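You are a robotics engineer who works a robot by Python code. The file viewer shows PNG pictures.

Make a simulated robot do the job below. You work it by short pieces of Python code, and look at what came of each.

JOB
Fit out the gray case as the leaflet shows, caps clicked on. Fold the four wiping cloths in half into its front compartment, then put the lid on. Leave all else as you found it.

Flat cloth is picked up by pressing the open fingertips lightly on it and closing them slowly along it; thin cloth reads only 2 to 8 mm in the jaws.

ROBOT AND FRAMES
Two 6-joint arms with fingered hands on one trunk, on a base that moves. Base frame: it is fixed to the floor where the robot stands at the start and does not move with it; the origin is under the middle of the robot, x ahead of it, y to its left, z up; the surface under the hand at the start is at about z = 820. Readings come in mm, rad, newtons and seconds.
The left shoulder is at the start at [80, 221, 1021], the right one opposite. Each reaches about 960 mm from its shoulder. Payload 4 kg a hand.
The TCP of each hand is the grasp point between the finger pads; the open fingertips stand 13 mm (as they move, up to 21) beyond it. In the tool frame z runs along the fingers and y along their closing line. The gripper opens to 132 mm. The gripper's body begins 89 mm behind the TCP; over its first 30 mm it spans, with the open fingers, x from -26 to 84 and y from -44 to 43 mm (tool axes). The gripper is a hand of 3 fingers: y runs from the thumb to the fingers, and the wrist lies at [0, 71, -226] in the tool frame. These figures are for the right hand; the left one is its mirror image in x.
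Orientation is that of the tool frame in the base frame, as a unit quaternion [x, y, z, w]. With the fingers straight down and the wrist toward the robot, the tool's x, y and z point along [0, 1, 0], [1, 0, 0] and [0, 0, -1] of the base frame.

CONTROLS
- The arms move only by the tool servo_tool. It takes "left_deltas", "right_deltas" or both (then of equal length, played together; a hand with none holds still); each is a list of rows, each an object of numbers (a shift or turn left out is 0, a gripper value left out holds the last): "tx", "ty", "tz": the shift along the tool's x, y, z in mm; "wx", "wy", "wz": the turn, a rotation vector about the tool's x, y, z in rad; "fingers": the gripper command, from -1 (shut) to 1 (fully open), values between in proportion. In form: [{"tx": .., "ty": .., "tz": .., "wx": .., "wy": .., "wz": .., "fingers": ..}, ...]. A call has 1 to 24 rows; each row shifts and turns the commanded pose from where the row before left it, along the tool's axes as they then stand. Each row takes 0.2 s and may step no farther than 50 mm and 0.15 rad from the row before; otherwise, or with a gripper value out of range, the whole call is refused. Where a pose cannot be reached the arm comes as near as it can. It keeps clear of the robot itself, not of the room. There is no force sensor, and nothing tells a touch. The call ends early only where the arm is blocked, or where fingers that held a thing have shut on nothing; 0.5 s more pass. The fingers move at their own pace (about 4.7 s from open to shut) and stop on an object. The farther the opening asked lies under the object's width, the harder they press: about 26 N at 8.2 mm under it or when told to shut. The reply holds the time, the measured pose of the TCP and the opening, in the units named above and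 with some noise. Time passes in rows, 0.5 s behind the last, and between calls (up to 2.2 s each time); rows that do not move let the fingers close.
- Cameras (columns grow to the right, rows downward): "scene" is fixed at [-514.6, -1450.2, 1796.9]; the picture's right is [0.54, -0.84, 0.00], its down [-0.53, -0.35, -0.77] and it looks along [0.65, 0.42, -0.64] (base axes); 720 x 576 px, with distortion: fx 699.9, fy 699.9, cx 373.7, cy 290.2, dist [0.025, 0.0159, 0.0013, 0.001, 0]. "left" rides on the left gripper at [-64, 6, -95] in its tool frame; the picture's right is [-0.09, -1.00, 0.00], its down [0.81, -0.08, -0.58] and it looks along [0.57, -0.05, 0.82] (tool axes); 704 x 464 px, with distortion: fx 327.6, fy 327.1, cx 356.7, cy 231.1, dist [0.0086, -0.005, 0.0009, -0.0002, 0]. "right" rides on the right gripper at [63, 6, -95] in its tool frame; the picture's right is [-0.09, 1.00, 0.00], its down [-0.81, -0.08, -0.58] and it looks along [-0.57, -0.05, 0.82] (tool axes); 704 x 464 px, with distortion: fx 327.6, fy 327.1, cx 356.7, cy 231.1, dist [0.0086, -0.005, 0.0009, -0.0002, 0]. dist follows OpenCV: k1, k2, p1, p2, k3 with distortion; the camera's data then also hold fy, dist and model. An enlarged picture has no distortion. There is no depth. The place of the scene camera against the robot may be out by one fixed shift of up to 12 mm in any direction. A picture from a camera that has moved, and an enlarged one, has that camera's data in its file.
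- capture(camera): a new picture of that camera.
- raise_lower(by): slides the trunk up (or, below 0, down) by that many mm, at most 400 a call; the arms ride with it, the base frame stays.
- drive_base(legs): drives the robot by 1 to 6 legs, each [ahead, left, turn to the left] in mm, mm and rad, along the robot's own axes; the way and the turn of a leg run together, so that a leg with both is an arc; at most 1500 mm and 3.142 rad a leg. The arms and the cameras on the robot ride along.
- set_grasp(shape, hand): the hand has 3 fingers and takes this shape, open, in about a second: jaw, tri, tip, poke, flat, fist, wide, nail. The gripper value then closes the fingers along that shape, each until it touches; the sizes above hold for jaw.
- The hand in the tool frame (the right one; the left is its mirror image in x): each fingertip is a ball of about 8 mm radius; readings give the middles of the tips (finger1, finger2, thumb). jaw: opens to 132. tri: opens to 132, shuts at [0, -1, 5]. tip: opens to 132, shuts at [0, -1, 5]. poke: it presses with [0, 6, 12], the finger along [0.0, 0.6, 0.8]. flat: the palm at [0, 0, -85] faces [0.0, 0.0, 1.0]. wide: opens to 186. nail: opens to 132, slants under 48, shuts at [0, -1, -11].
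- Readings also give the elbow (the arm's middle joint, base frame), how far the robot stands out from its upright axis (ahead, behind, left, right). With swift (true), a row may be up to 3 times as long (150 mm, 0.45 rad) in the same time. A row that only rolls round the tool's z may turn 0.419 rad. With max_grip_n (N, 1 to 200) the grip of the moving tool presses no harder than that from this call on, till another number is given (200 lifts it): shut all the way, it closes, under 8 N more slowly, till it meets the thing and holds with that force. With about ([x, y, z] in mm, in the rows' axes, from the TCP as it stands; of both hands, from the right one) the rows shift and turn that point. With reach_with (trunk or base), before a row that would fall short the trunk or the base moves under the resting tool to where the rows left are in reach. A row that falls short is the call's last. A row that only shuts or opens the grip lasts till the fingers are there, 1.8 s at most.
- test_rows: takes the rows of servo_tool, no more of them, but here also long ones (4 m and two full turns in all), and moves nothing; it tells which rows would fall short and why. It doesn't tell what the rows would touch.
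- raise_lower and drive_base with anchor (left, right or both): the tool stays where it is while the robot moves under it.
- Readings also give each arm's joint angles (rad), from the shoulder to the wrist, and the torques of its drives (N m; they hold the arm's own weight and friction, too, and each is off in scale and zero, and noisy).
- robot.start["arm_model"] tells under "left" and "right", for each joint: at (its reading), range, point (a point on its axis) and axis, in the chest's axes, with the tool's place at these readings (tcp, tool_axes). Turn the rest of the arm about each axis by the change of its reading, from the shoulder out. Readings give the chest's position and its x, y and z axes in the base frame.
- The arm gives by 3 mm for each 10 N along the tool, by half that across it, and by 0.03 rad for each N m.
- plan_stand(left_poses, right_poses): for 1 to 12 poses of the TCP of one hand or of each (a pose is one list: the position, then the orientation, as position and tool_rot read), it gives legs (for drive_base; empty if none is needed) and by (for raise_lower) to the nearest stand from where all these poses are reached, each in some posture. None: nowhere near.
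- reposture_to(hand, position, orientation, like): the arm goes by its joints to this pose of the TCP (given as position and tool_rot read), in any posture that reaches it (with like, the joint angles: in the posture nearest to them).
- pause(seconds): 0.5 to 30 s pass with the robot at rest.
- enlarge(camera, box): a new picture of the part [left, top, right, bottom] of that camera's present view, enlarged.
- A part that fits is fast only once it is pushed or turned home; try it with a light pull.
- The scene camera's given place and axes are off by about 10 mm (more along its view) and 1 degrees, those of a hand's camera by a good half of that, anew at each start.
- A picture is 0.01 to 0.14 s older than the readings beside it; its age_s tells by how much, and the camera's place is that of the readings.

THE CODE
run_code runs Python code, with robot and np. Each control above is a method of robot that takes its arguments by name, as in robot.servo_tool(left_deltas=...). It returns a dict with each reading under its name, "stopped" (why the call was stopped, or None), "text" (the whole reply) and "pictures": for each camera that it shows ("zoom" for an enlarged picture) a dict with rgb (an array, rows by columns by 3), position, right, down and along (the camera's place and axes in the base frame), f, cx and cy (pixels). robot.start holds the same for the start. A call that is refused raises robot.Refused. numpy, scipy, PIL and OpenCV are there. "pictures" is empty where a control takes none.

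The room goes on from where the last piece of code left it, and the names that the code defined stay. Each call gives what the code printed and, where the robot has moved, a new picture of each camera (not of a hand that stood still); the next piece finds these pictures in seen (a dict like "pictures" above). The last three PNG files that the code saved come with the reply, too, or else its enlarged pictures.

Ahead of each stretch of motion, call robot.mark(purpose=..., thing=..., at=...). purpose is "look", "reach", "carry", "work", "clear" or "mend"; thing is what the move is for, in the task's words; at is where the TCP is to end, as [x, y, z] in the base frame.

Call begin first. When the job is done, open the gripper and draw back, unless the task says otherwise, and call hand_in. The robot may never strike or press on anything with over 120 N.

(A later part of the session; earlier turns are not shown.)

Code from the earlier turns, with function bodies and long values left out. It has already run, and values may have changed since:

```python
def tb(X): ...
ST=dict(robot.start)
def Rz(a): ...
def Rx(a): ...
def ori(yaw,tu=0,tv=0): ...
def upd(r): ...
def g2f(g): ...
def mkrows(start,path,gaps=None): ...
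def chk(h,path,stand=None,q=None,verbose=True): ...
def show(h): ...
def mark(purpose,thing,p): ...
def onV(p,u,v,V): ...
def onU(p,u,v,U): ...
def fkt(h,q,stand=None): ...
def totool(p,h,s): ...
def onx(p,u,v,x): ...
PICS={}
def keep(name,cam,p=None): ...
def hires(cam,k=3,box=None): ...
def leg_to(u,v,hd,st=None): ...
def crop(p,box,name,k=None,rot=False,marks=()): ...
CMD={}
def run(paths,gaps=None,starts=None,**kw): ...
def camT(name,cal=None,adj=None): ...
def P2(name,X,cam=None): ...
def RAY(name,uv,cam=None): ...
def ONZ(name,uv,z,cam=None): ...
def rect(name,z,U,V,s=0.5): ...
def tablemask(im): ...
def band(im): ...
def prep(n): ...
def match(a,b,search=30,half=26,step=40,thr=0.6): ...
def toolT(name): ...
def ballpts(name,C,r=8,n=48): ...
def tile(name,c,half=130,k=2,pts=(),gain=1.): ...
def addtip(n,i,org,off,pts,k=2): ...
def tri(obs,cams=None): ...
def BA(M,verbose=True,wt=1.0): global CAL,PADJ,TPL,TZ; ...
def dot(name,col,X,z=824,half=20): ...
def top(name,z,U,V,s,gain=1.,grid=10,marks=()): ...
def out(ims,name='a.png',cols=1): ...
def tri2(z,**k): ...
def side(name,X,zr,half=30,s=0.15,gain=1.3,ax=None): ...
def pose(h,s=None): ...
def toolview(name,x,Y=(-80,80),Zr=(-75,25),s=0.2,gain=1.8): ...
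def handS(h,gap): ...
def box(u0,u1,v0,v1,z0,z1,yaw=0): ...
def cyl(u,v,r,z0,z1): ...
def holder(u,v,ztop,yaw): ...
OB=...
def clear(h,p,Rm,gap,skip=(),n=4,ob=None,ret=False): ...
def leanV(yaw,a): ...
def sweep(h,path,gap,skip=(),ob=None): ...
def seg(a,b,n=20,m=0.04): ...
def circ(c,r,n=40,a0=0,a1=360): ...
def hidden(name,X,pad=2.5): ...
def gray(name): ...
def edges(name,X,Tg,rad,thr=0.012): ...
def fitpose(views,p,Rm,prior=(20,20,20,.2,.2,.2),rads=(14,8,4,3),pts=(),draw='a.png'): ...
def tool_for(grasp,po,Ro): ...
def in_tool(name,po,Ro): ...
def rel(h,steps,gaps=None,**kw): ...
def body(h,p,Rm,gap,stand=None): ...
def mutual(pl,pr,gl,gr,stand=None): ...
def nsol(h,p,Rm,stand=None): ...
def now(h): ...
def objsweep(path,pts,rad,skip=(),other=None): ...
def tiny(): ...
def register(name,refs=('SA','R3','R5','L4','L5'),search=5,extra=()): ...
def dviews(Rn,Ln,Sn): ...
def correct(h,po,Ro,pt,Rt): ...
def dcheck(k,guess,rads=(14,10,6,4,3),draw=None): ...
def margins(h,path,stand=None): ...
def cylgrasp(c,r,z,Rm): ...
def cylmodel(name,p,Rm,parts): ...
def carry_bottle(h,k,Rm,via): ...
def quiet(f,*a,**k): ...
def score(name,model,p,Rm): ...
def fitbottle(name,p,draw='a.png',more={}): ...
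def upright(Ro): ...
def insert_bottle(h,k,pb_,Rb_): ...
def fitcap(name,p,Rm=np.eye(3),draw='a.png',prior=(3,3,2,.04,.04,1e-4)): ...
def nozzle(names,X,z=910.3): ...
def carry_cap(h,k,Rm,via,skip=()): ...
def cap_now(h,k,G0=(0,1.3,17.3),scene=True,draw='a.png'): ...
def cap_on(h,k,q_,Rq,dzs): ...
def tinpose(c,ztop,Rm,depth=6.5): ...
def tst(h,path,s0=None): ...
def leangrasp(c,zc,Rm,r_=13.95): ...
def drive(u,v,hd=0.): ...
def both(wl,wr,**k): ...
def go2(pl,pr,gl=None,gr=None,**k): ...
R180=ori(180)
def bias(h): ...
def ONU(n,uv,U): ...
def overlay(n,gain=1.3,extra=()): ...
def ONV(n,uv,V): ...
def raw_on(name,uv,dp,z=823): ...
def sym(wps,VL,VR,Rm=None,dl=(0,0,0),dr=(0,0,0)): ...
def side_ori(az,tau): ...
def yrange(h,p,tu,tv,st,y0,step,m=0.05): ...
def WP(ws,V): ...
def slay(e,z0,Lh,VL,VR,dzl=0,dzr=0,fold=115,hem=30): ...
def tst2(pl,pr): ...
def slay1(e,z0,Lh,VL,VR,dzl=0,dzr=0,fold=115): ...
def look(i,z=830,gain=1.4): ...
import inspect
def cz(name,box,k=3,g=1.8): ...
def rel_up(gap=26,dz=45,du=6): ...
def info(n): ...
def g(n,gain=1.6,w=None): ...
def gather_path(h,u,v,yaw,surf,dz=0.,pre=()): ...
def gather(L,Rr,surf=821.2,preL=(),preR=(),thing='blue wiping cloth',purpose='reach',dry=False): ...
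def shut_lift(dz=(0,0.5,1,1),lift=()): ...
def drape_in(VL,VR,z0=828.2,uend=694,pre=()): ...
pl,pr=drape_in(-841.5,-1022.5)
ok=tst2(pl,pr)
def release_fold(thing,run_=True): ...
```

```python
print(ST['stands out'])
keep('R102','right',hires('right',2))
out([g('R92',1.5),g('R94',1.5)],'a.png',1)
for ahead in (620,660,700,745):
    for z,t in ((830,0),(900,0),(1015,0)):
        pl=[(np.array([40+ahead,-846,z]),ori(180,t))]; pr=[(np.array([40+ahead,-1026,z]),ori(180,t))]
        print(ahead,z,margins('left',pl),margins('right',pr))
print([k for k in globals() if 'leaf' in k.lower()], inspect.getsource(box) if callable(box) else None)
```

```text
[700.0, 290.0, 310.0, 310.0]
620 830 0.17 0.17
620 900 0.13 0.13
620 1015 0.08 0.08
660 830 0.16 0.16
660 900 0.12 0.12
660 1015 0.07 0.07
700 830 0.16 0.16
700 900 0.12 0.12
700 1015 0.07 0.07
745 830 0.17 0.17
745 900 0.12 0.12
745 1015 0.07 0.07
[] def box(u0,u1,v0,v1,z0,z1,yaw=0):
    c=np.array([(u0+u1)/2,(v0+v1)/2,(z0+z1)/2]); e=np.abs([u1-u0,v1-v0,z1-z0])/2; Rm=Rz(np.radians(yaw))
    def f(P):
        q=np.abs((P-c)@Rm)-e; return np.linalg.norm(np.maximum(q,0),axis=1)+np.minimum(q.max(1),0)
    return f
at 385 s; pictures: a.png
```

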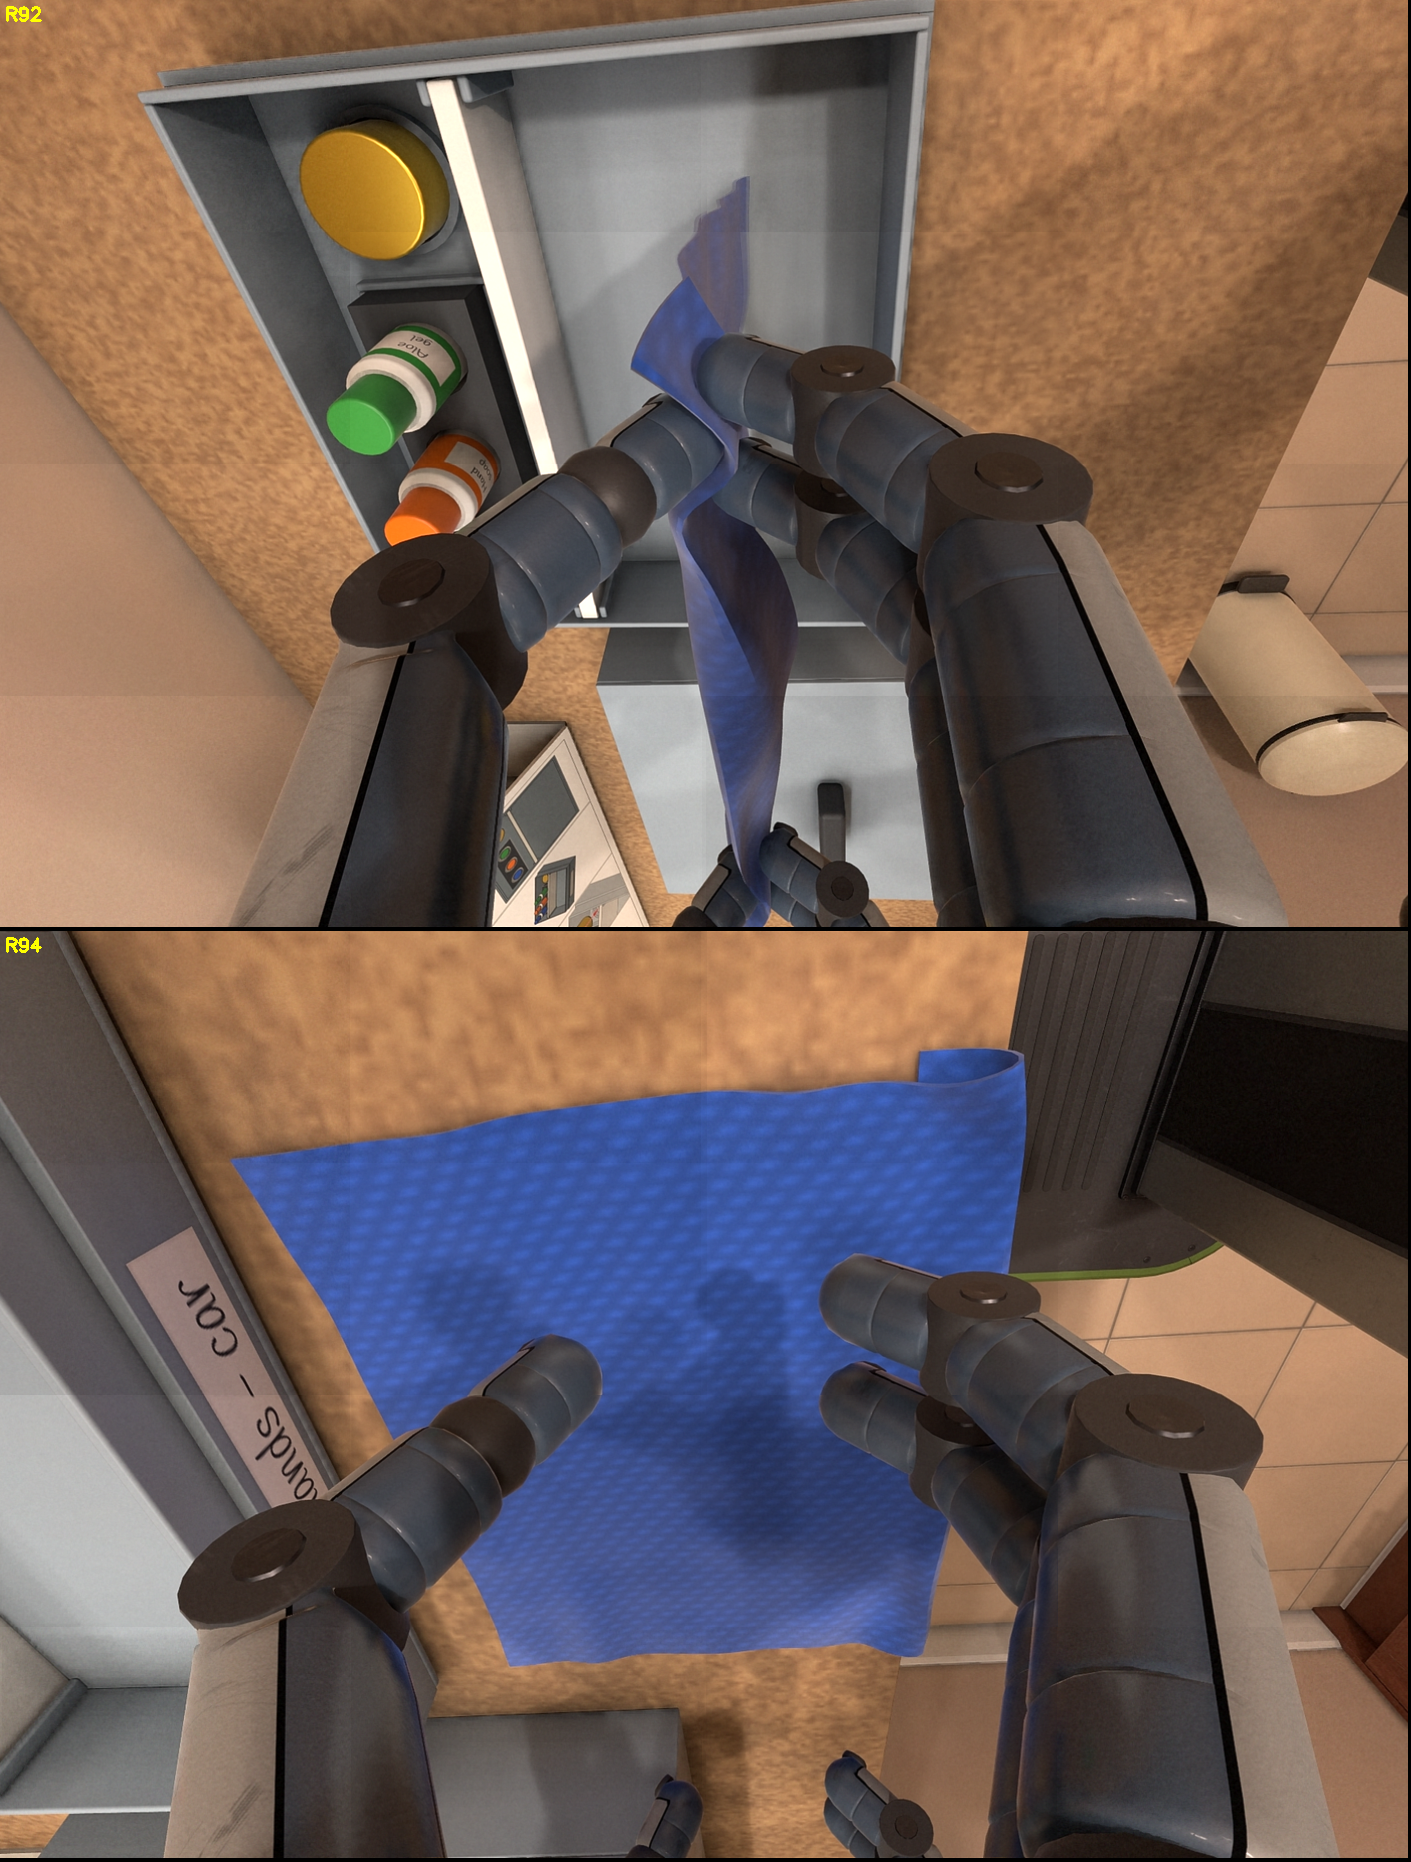

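```python
for uv in [(1222,592),(1288,585),(1262,580),(1190,655)]: print(ONZ('R92',uv,0).round(0))
print('wall foot',ONZ('R92',(1380,655),0).round(0), ONZ('R94',(1000,1650-931),0).round(0))
# leaflet: measure from scene + right camera
keep('S102','scene',hires('scene',4,(300,60,500,270)))
out([g('S102',1.2)],'a.png')
```

```text
[-358.  123.    0.]
[-491.  103.    0.]
[-430.   86.    0.]
[-359.  348.    0.]
wall foot [-790.  348.    0.] [-245.  481.    0.]
at 385 s; pictures: a.png
```

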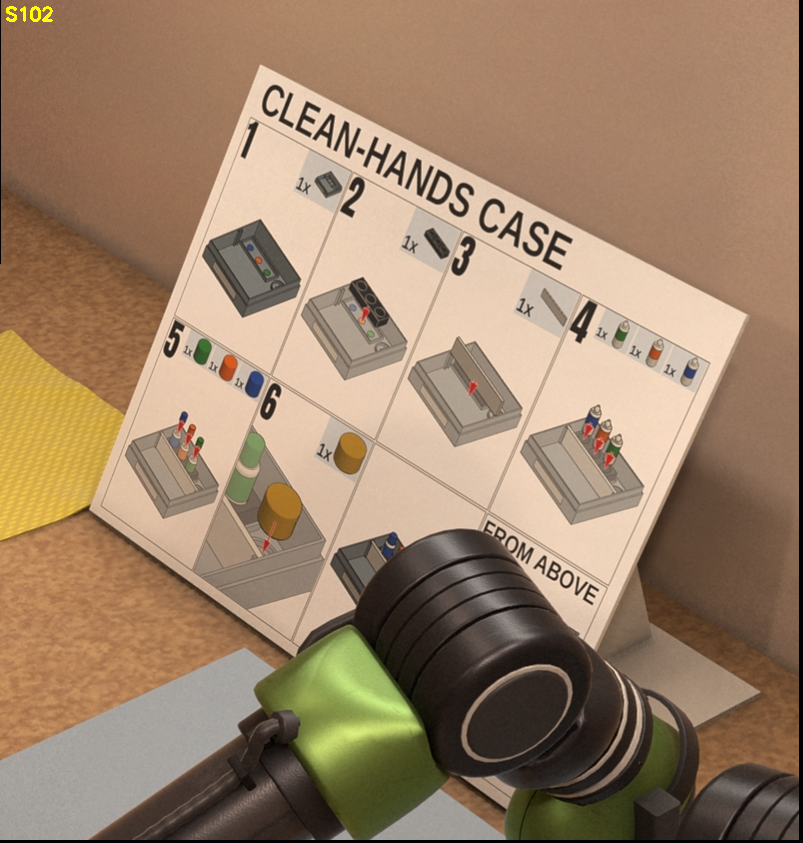

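```python
A_=ONZ('S102',(90,512),822); B_=ONZ('S102',(500,808),822); print(A_,B_)
e_=(B_-A_)/np.linalg.norm(B_-A_)
o,d=RAY('S102',(261,66)); t=((A_-o)@e_)/(d@e_); TL_=o+t*d; print('top left',TL_)
up_=(TL_-A_); Hl=np.linalg.norm(up_); up_/=Hl; n_=np.cross(e_,up_); print(Hl,np.degrees(np.arctan2(np.hypot(up_[0],up_[1]),up_[2])),n_)
def leaf(P):
    Q=P-A_; q=np.stack([np.abs(Q@e_-245)-245,np.abs(Q@up_-Hl/2)-Hl/2,np.abs(Q@n_)-3],1)
    return np.linalg.norm(np.maximum(q,0),axis=1)+np.minimum(q.max(1),0)
OB['leaflet']=leaf; OB['wall']=box(-1000,1200,380,500,0,2500)
for v in (-150,-145): print(clear('right',np.array([785,v,832.]),R180,42))
p=[(np.array([669+10,v,945.]),R180) for v in np.arange(-1020,40,10)]
sweep('right',p,42); sweep('left',p,42)
```

```text
[ 816.253 -183.111  822.   ] [ 825.06  -589.917  822.   ]
top left [ 966.493 -179.859 1083.915]
301.96346603025506 29.845384405142045 [-0.867 -0.019  0.498]
[(-2.0, 'table', 'f10.0'), (22.8, 'leaflet', 'th2.0'), (215.3, 'lid', 'cam'), (356.9, 'handle', 'cam')]
[(-2.0, 'table', 'f10.0'), (27.6, 'leaflet', 'th2.0'), (220.2, 'lid', 'cam'), (361.5, 'handle', 'cam')]
right clearance [(32.4, 'handle', 'f20.0', 37), (45.0, 'lid', 'f20.0', 26), (51.0, 'wL', 'f20.0', 21), (65.2, 'div', 'th0.0', 0), (66.2, 'wR', 'f10.0', 0), (73.0, 'sL', 'f20.0', 22)]
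left clearance [(32.4, 'handle', 'f20.0', 37), (45.0, 'lid', 'f20.0', 26), (51.0, 'wL', 'f20.0', 21), (65.2, 'div', 'th0.0', 0), (66.2, 'wR', 'f10.0', 0), (73.0, 'sL', 'f20.0', 22)]
at 385 s; pictures: none, as the robot has not moved
```

```python
for h in ('left','right'): print(tb(np.array(ST[h+'_elbow'])).round(0))
el=min(tb(np.array(ST[h+'_elbow']))[2] for h in ('left','right'))
if el>1000:
    mark('reach','yellow wiping cloth',[785,30,830])
    drive(42,-62,0.0)
    wl=WP([(760,915,26,0),(783,895,16,0)],30); wr=WP([(760,917,26,0),(783,897,16,0)],-148)
    pl,pr=both(wl,wr); ok=tst2(pl,pr); sweep('right',pr,42)
    if ok:
        go2(pl,pr,None)
        keep('L103','left',hires('left',2)); keep('R103','right',hires('right',2))
        out([top(n,822,(645,925),(-200,80),0.4,1.2,10) for n in ('L103','R103')],'c.png',2)
```

```text
[ 272. -758. 1051.]
[  275. -1111.  1053.]
stand [  43.117  -55.521 1391.3     -0.002]
reach ok 0.11 0.1 8
right clearance [(40.3, 'leaflet', 'th0.0', 7), (63.0, 'table', 'f10.0', 7), (237.8, 'lid', 'cam', 7), (355.0, 'handle', 'cam', 0), (465.5, 'wall', 'wrist', 0), (567.9, 'wL', 'cam', 7)]
left p [783.1  26.9 898.4] yaw 179.63 z [ 0.011  0.009 -1.   ] gap 41.2 q [-0.227, 0.649, 0.0, 1.061, -0.176, -1.019, -2.885]
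   err [ 0.1 -3.1  3.4] [ 0.52 -0.65 -0.37] t 391.8
right p [ 782.4 -147.   895.7] yaw -179.79 z [ 0.001  0.004 -1.   ] gap 41.8 q [-0.218, 0.656, 0.0, 1.042, -0.157, -1.014, -2.889]
   err [-0.6  1.  -1.3] [ 0.25 -0.04  0.21] t 391.8
at 392 s; pictures: scene, right, left, c.png
```

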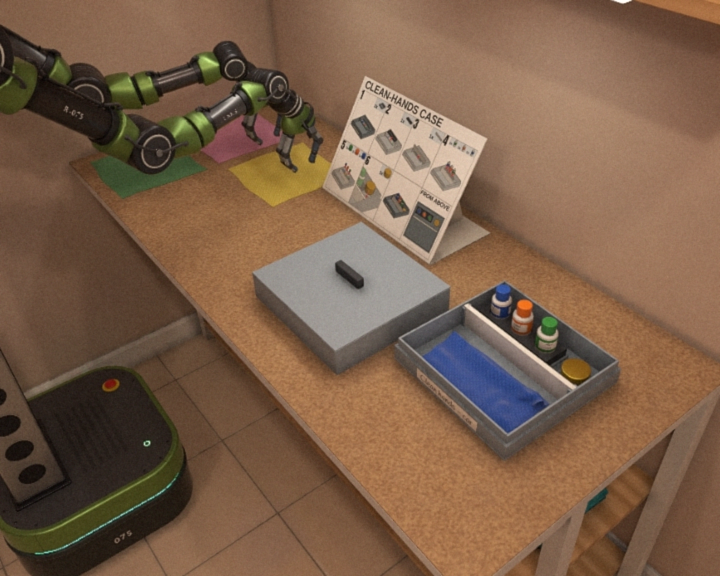

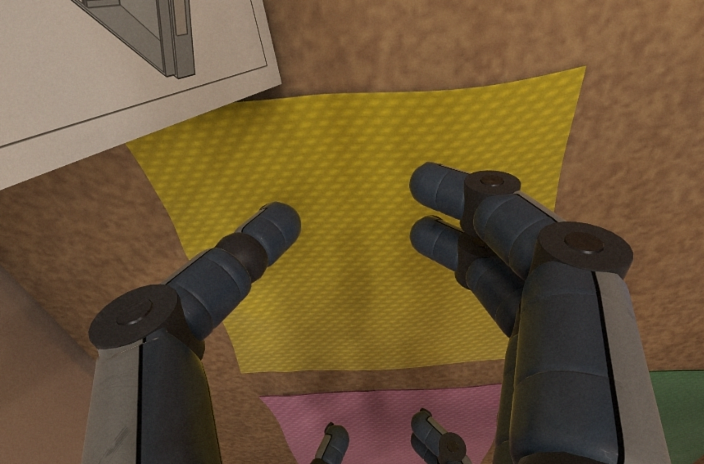

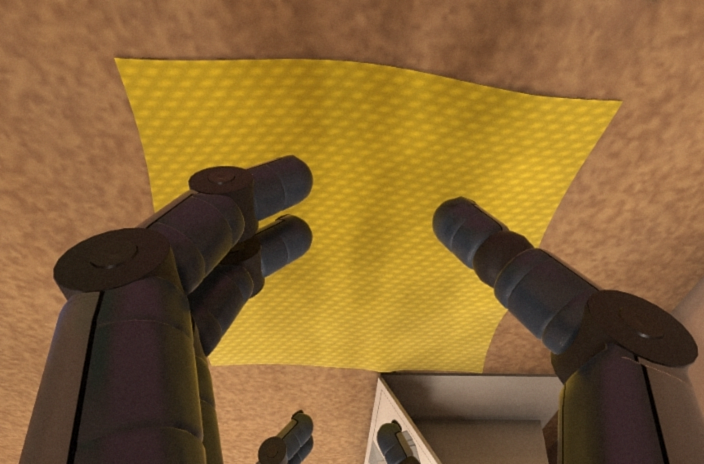

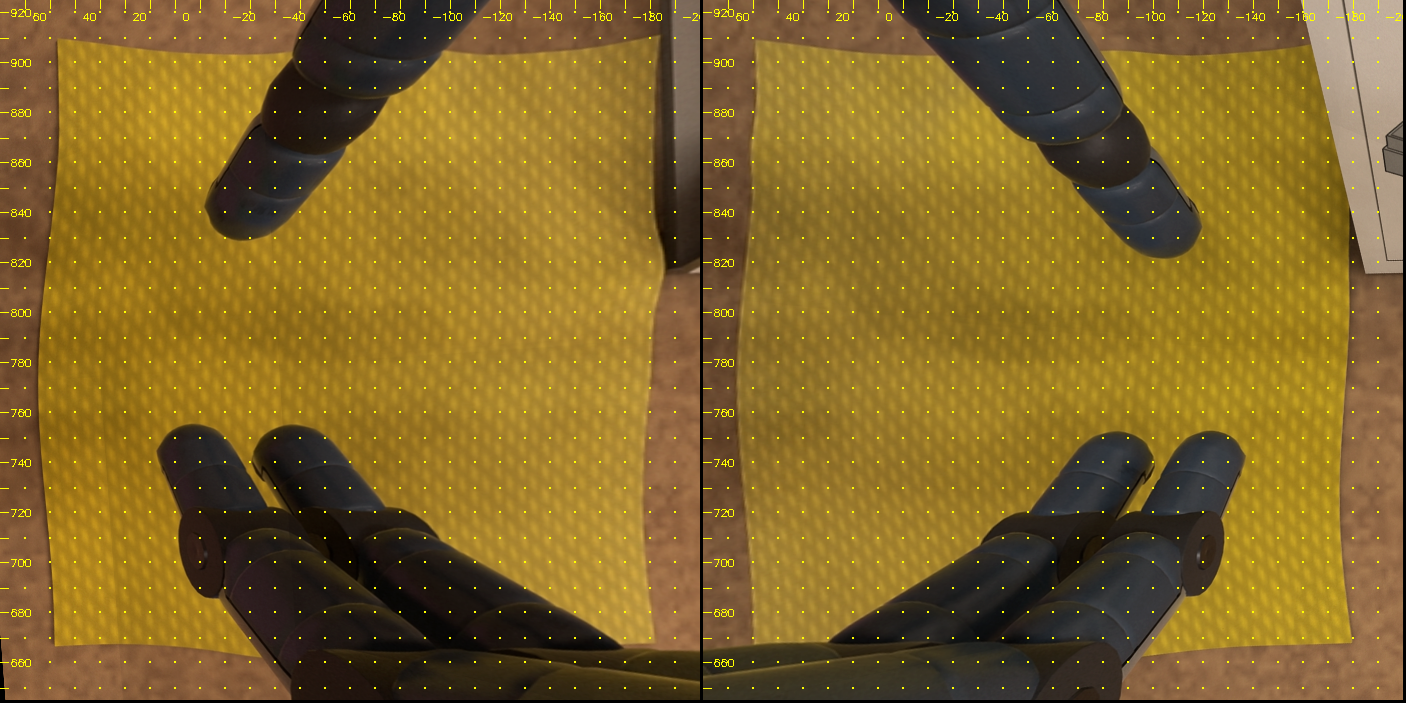

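```python
def errs(h):
    p,Rm=pose(h); return p-CMD[h][0], Rm@CMD[h][1].T
def gather_path(h,u,v,yaw,surf,dz=0.,pre=()):
    ep,eR=errs(h); tl={'left':-0.75,'right':-0.35}[h]
    Rm=eR.T@Rz(np.radians(yaw-180))@ori(180,tl); p=np.array([u,v,surf+10+dz])-ep
    return list(pre)+[(p+[0,0,22],Rm,22)],[(p+[0,0,d],Rm) for d in (14,8,3.5,0,0,0,0,0,0,0,0,0)]
def zoomhands(i,gain=1.5):
    keep('L%d'%i,'left',hires('left',2)); keep('R%d'%i,'right',hires('right',2))
    keep('Lz','left',hires('left',3,(240,90,480,330))); keep('Rz','right',hires('right',3,(240,90,480,330)))
    out([g('Lz',gain),g('Rz',gain)],'b.png',2)
if gather((786,35,180),(786,-149,180),thing='yellow wiping cloth'):
    zoomhands(104,1.3)
    out([top(n,822,(645,925),(-200,80),0.4,1.2,10) for n in ('L104','R104')],'c.png',2)
```

```text
reach ok 0.12 0.12 16
left clearance [(-6.9, 'table', 'th0.0', 7), (191.9, 'leaflet', 'palm', 7), (251.0, 'wall', 'cam', 3), (448.6, 'lid', 'palm', 7), (567.7, 'handle', 'wrist', 7), (788.4, 'sL', 'palm', 7)]
right clearance [(-1.7, 'table', 'th0.0', 7), (22.4, 'leaflet', 'th2.0', 7), (216.2, 'lid', 'cam', 7), (358.3, 'handle', 'cam', 7), (470.1, 'wall', 'wrist', 0), (555.0, 'sL', 'cam', 7)]
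left p [786.   35.6 834.3] yaw -179.86 z [-0.017 -0.003 -1.   ] gap 20.3 q [-0.206, 0.709, 0.0, 0.773, -0.176, -0.817, -2.855]
   err [ 0.1 -2.5  6.4] [ 0.36 -0.44 -0.23] t 397.8
right p [ 786.3 -148.5  834.1] yaw -179.70 z [-0.006 -0.001 -1.   ] gap 18.7 q [-0.216, 0.71, 0.0, 0.766, -0.188, -0.801, -2.847]
   err [-0.2  1.5  1.6] [ 0.2  -0.07  0.5 ] t 397.8
at 398 s; pictures: scene, right, left, b.png, c.png
```

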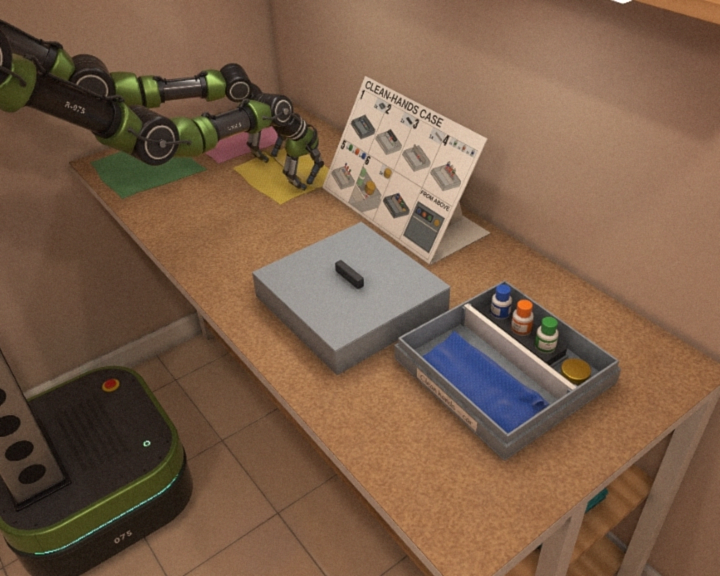

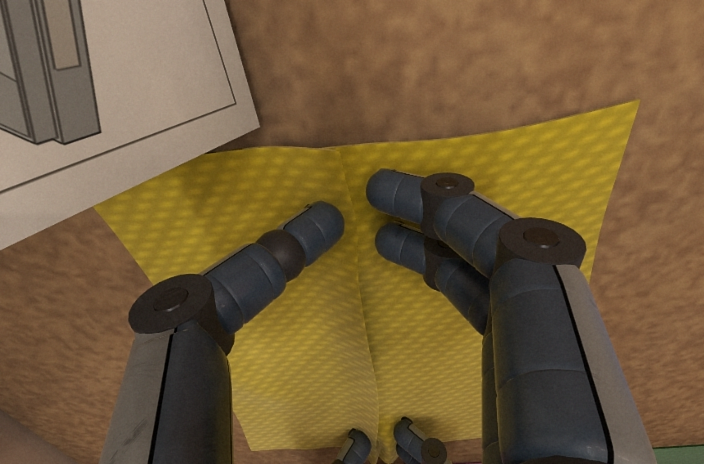

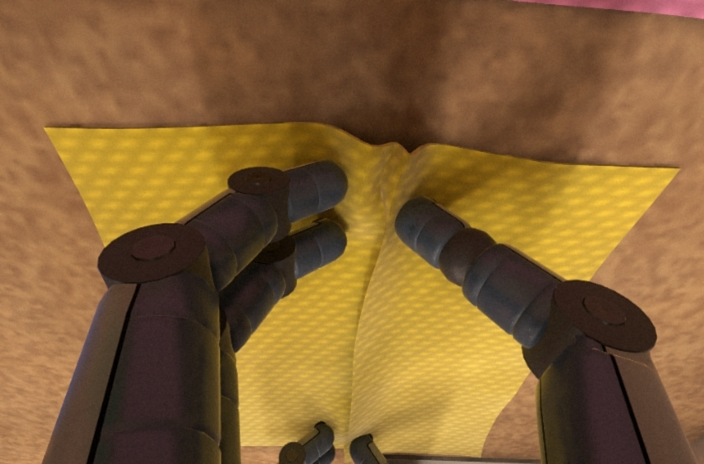

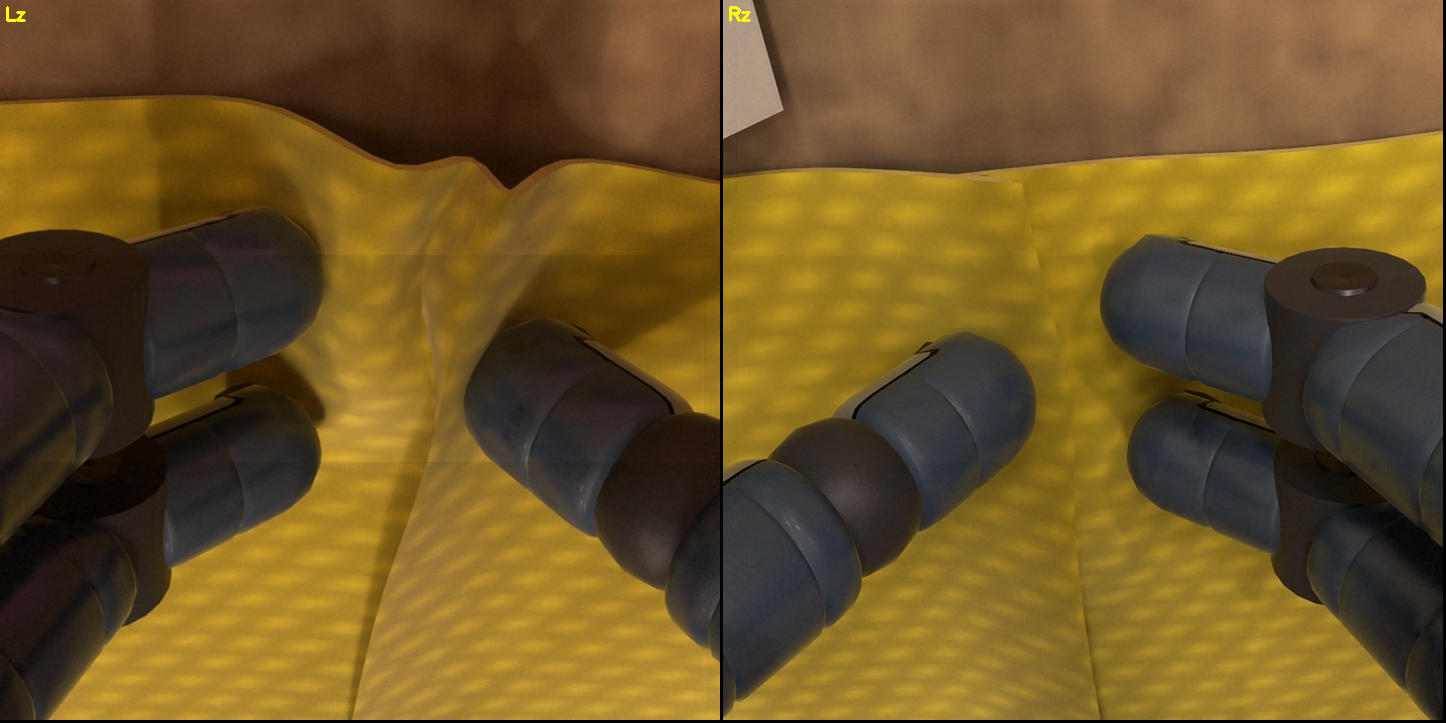

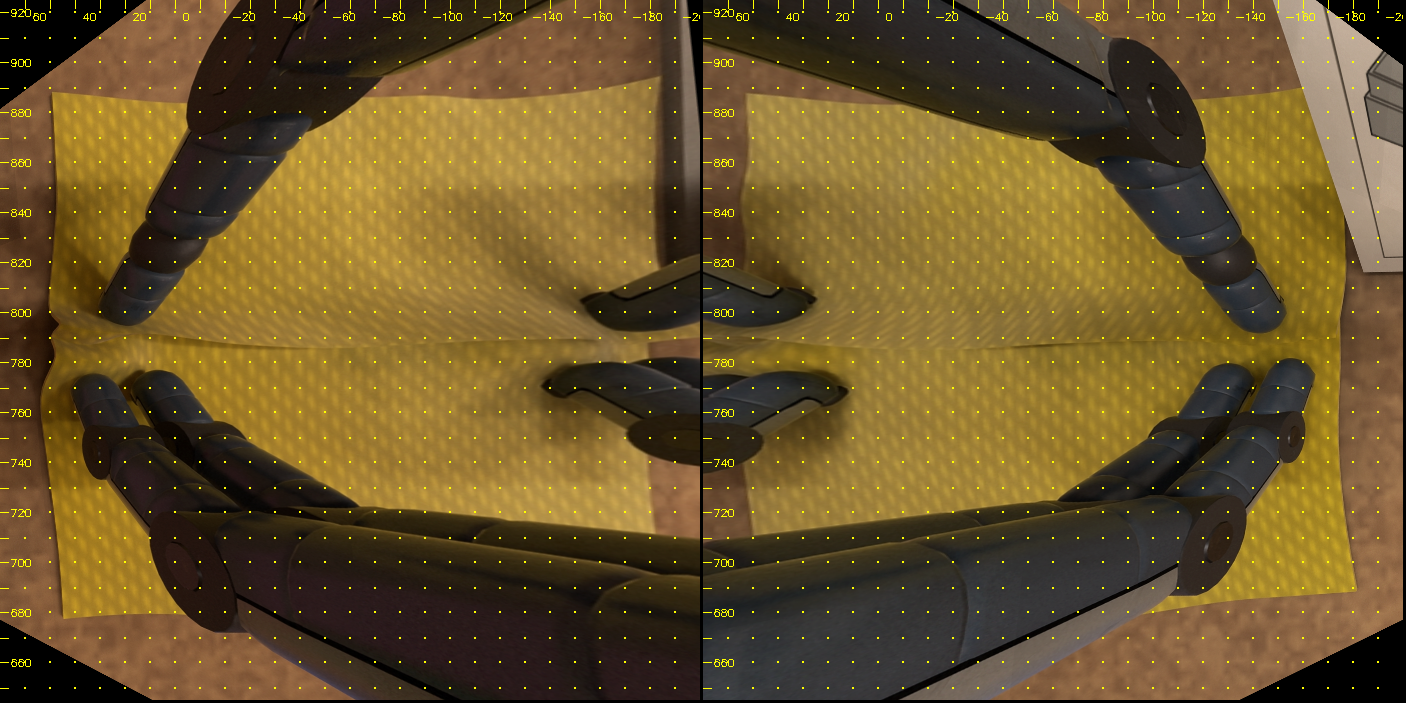

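```python
keep('S104','scene',hires('scene',6,(230,120,350,216)))
keep('Lq','left',hires('left',5,(280,330,420,464))); keep('Rq','right',hires('right',5,(310,330,450,464)))
out([g('S104',1.4)],'a.png'); out([g('Lq',1.4),g('Rq',1.6)],'b.png',2)
print(ST['left_fingertips'],ST['right_fingertips'])
```

```text
[[-11.9, 17.2, 3.2], [11.9, 16.4, 5.4], [-0.1, -16.6, 2.8]] [[12.0, 13.2, 3.0], [-12.0, 14.5, 4.6], [0.0, -12.3, 2.1]]
at 398 s; pictures: a.png, b.png
```

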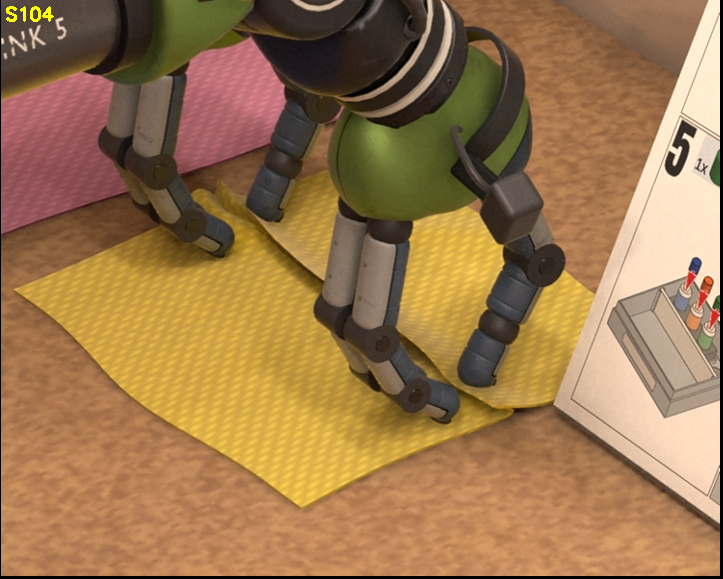

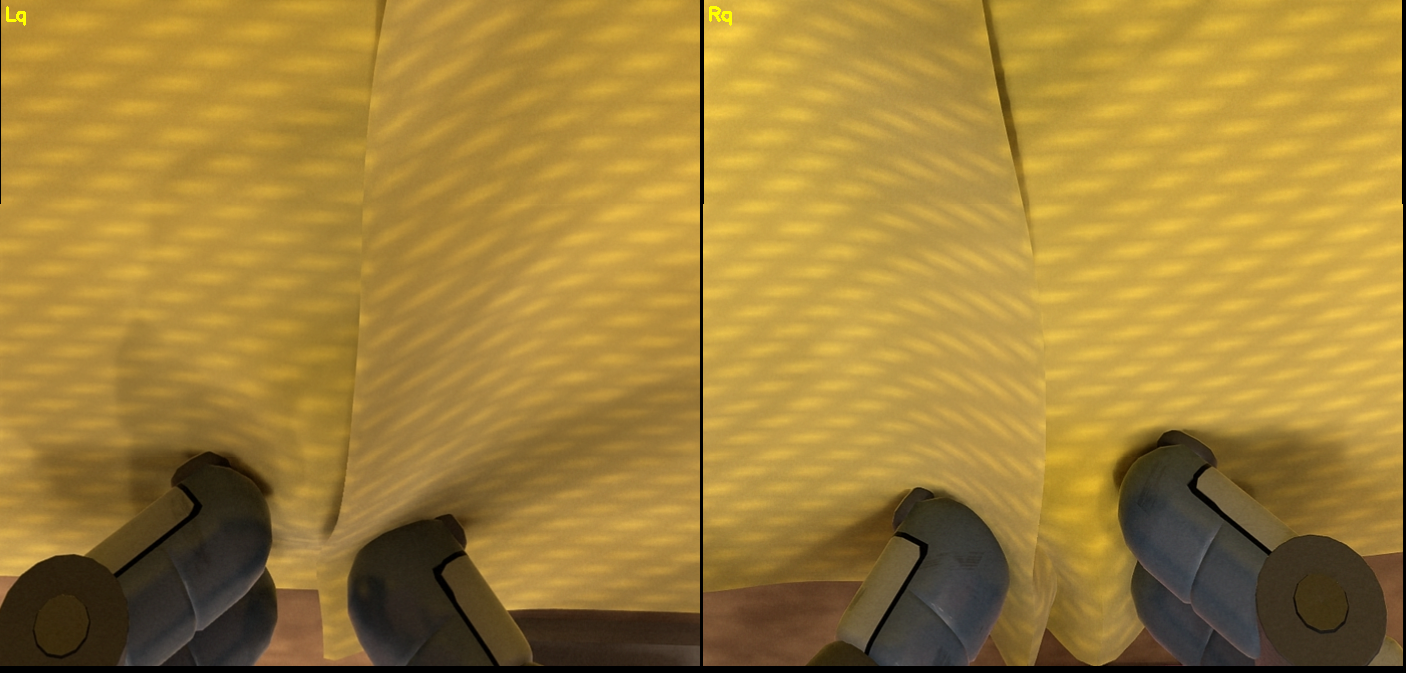

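```python
pl=[CMD['left']]*4; pr=[CMD['right']]*4
go2(pl,pr,[19,19,15.5,15.5],max_grip_n=20)
zoomhands(105,1.3)
keep('S105','scene',hires('scene',6,(230,120,350,216))); out([g('S105',1.4)],'a.png')
```

```text
left p [786.6  35.2 834.1] yaw -179.86 z [-0.015 -0.004 -1.   ] gap 12.2 q [-0.206, 0.707, 0.0, 0.773, -0.176, -0.813, -2.855]
   err [ 0.7 -2.9  6.2] [ 0.29 -0.54 -0.23] t 399.4
right p [ 787.  -148.6  834.4] yaw -179.70 z [-0.003 -0.    -1.   ] gap 11.8 q [-0.216, 0.71, 0.0, 0.768, -0.188, -0.801, -2.847]
   err [0.4 1.4 1.9] [ 0.23 -0.23  0.5 ] t 399.4
at 399 s; pictures: scene, right, left, b.png, a.png
```

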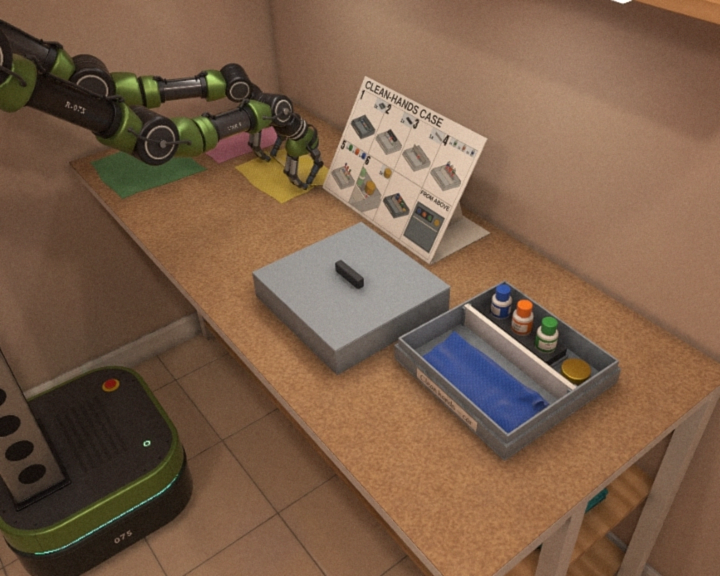

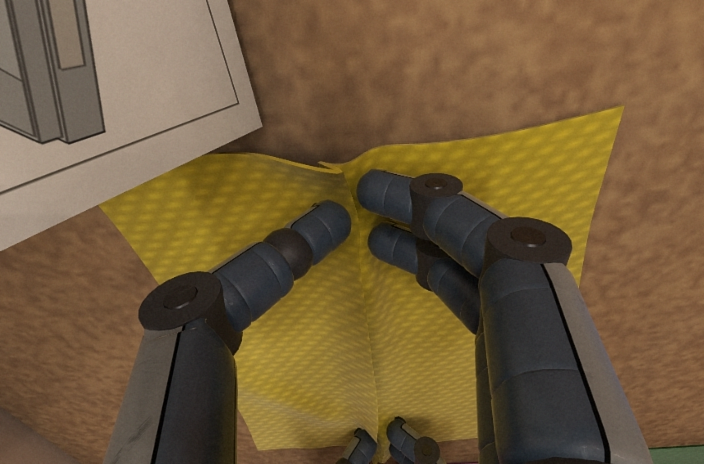

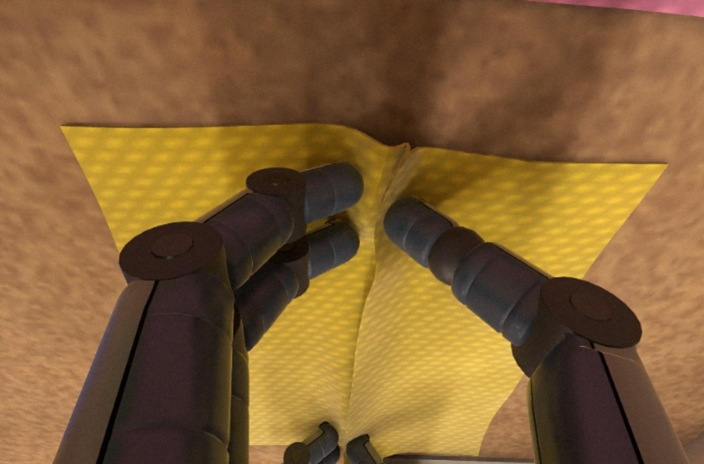

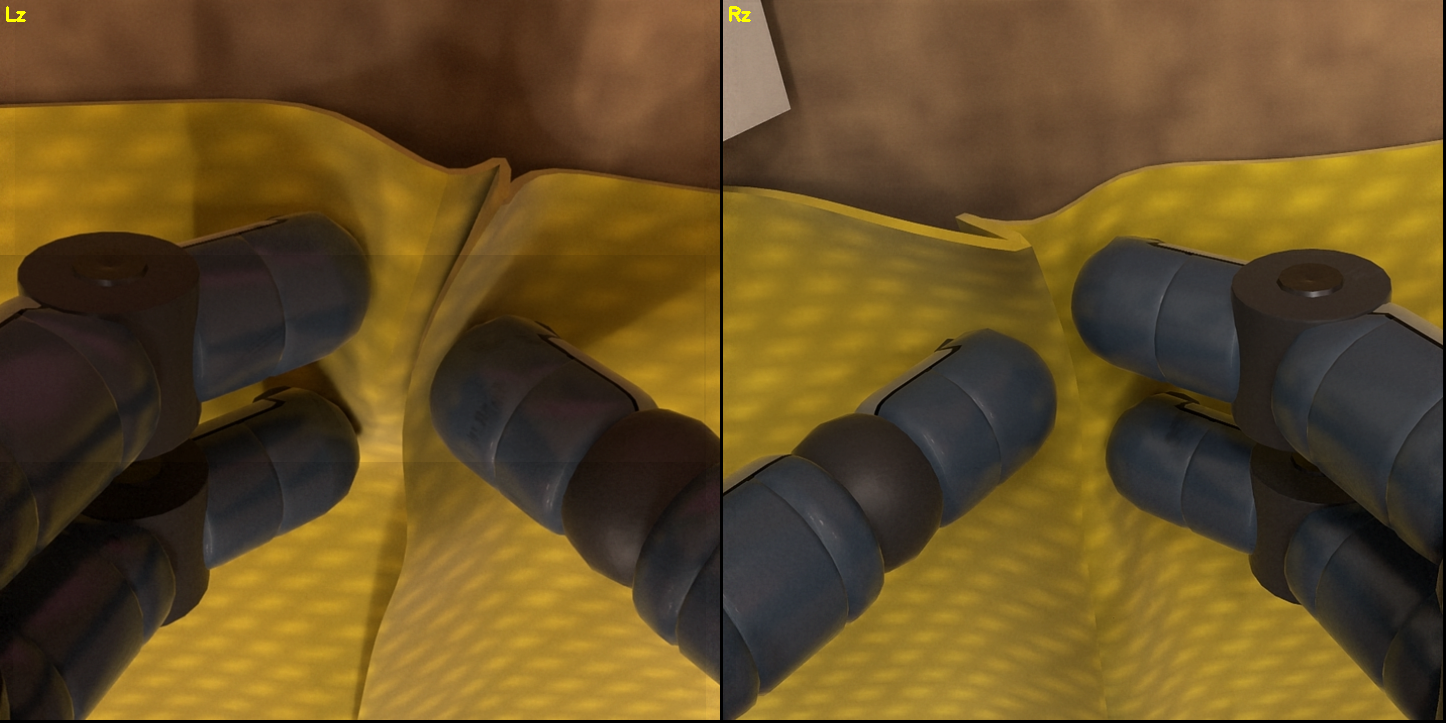

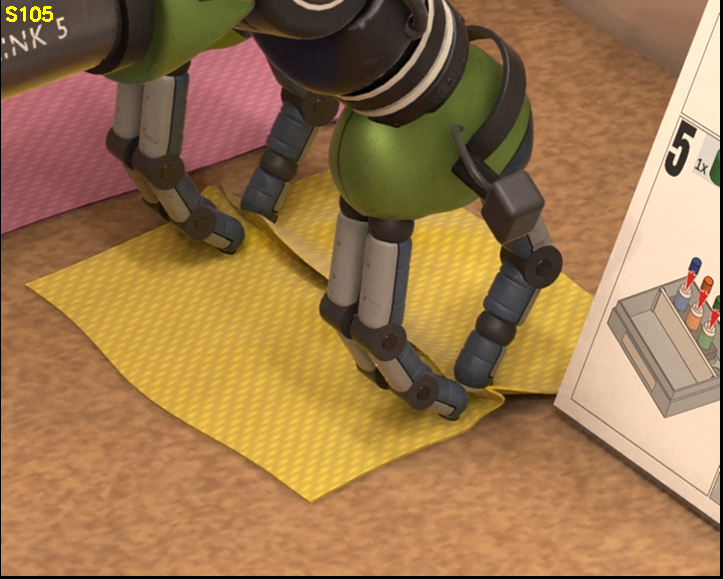

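```python
shut_lift()
zoomhands(106,1.3)
keep('S106','scene',hires('scene',6,(230,120,350,216))); out([g('S106',1.4)],'a.png')
```

```text
left p [786.7  34.2 833.1] yaw -179.86 z [-0.015 -0.007 -1.   ] gap 9.8 q [-0.208, 0.705, 0.0, 0.775, -0.175, -0.813, -2.855]
   err [ 0.8 -3.9  4.2] [ 0.13 -0.56 -0.22] t 400.7
right p [ 787.7 -148.2  834.5] yaw -179.70 z [-0.003 -0.    -1.   ] gap 7.9 q [-0.216, 0.709, 0.0, 0.771, -0.188, -0.801, -2.847]
   err [1.2 1.7 1. ] [ 0.23 -0.23  0.5 ] t 400.7
at 401 s; pictures: scene, right, b.png, a.png
```

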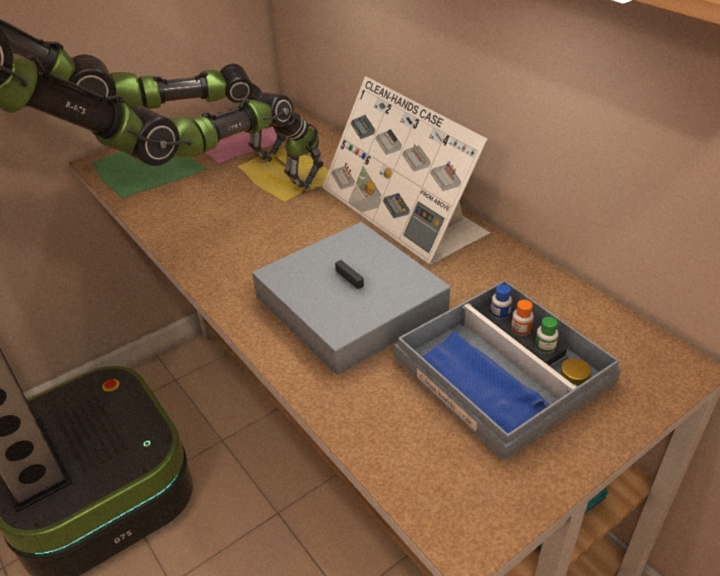

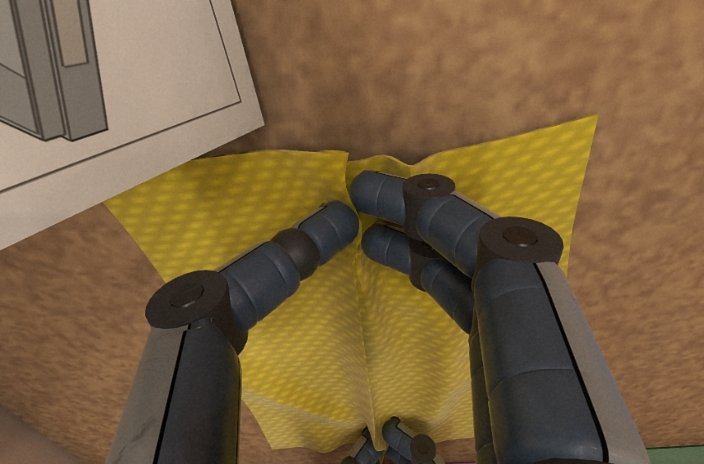

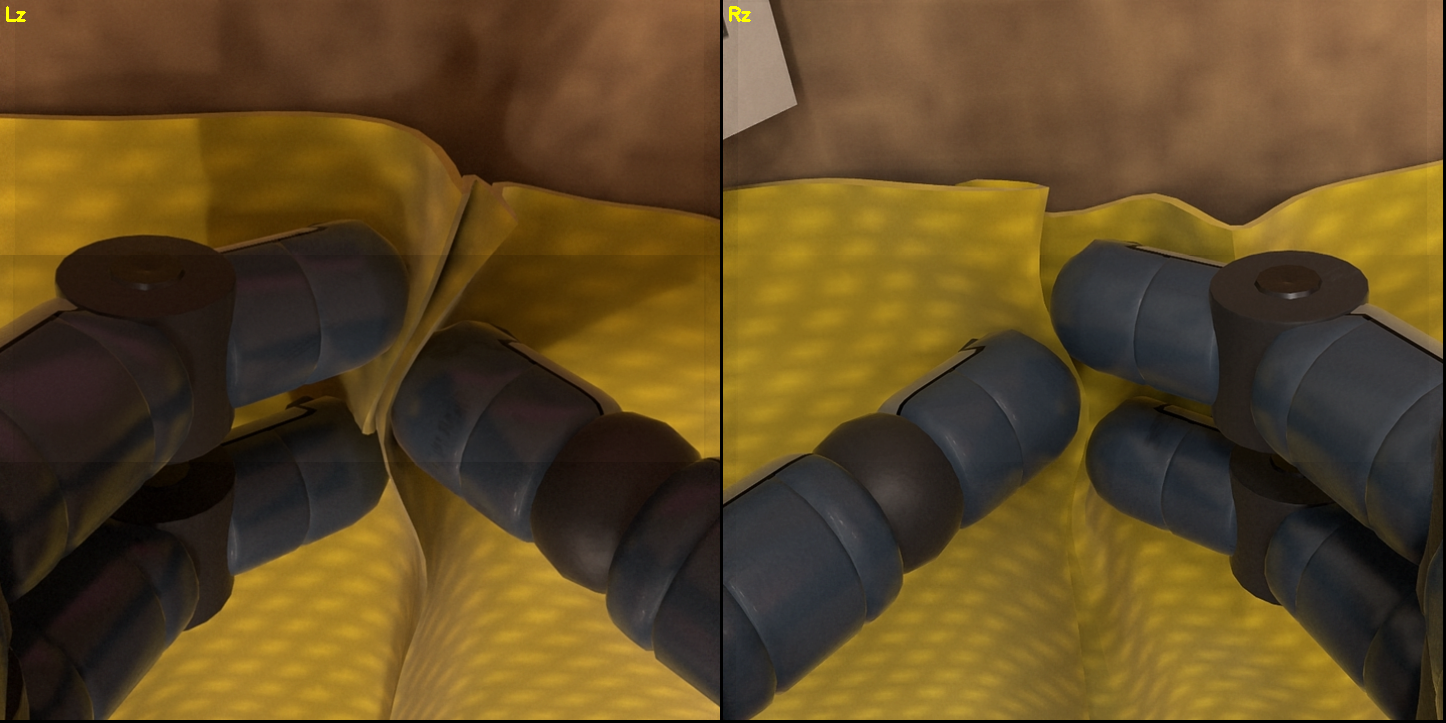

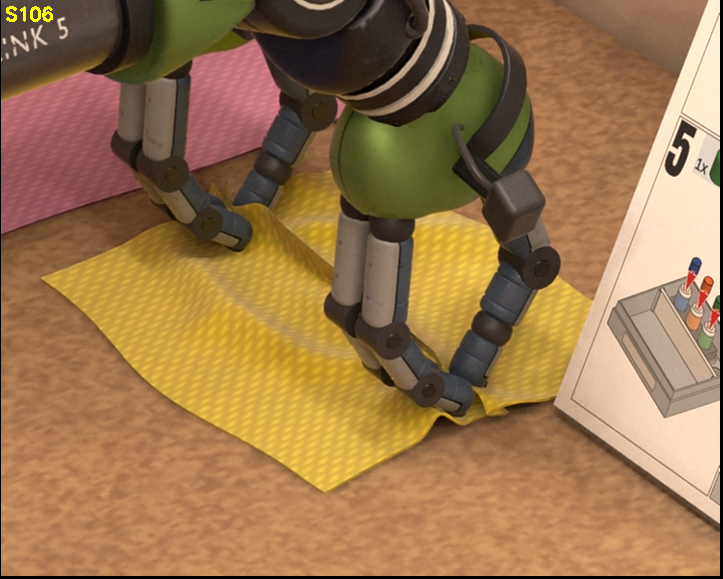

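```python
ps=[[(CMD[h][0]+np.array(d),CMD[h][1]) for d in ([0,0,3],[0,0,7],[-1,0,13],[-3,1,22],[-6,2,33],[-8,3,40])] for h in ('left','right')]
mark('carry','yellow wiping cloth',[694,-842,852]); go2(ps[0],ps[1],None,max_grip_n=15)
zoomhands(107,1.3)
keep('S107','scene',hires('scene',6,(230,120,350,216))); out([g('S107',1.4)],'a.png')
```

```text
left p [778.1  37.4 871.6] yaw -179.96 z [-0.016 -0.006 -1.   ] gap 9.4 q [-0.206, 0.644, 0.0, 0.998, -0.152, -0.972, -2.892]
   err [ 0.2 -3.7  2.7] [ 0.2  -0.47 -0.32] t 402.5
right p [ 778.1 -144.5  871.6] yaw -179.54 z [-0.007  0.    -1.   ] gap 4.9 q [-0.225, 0.651, 0.0, 0.984, -0.171, -0.958, -2.873]
   err [-0.4  2.5 -1.9] [0.27 0.03 0.66] t 402.5
at 402 s; pictures: scene, right, left, b.png, a.png
```

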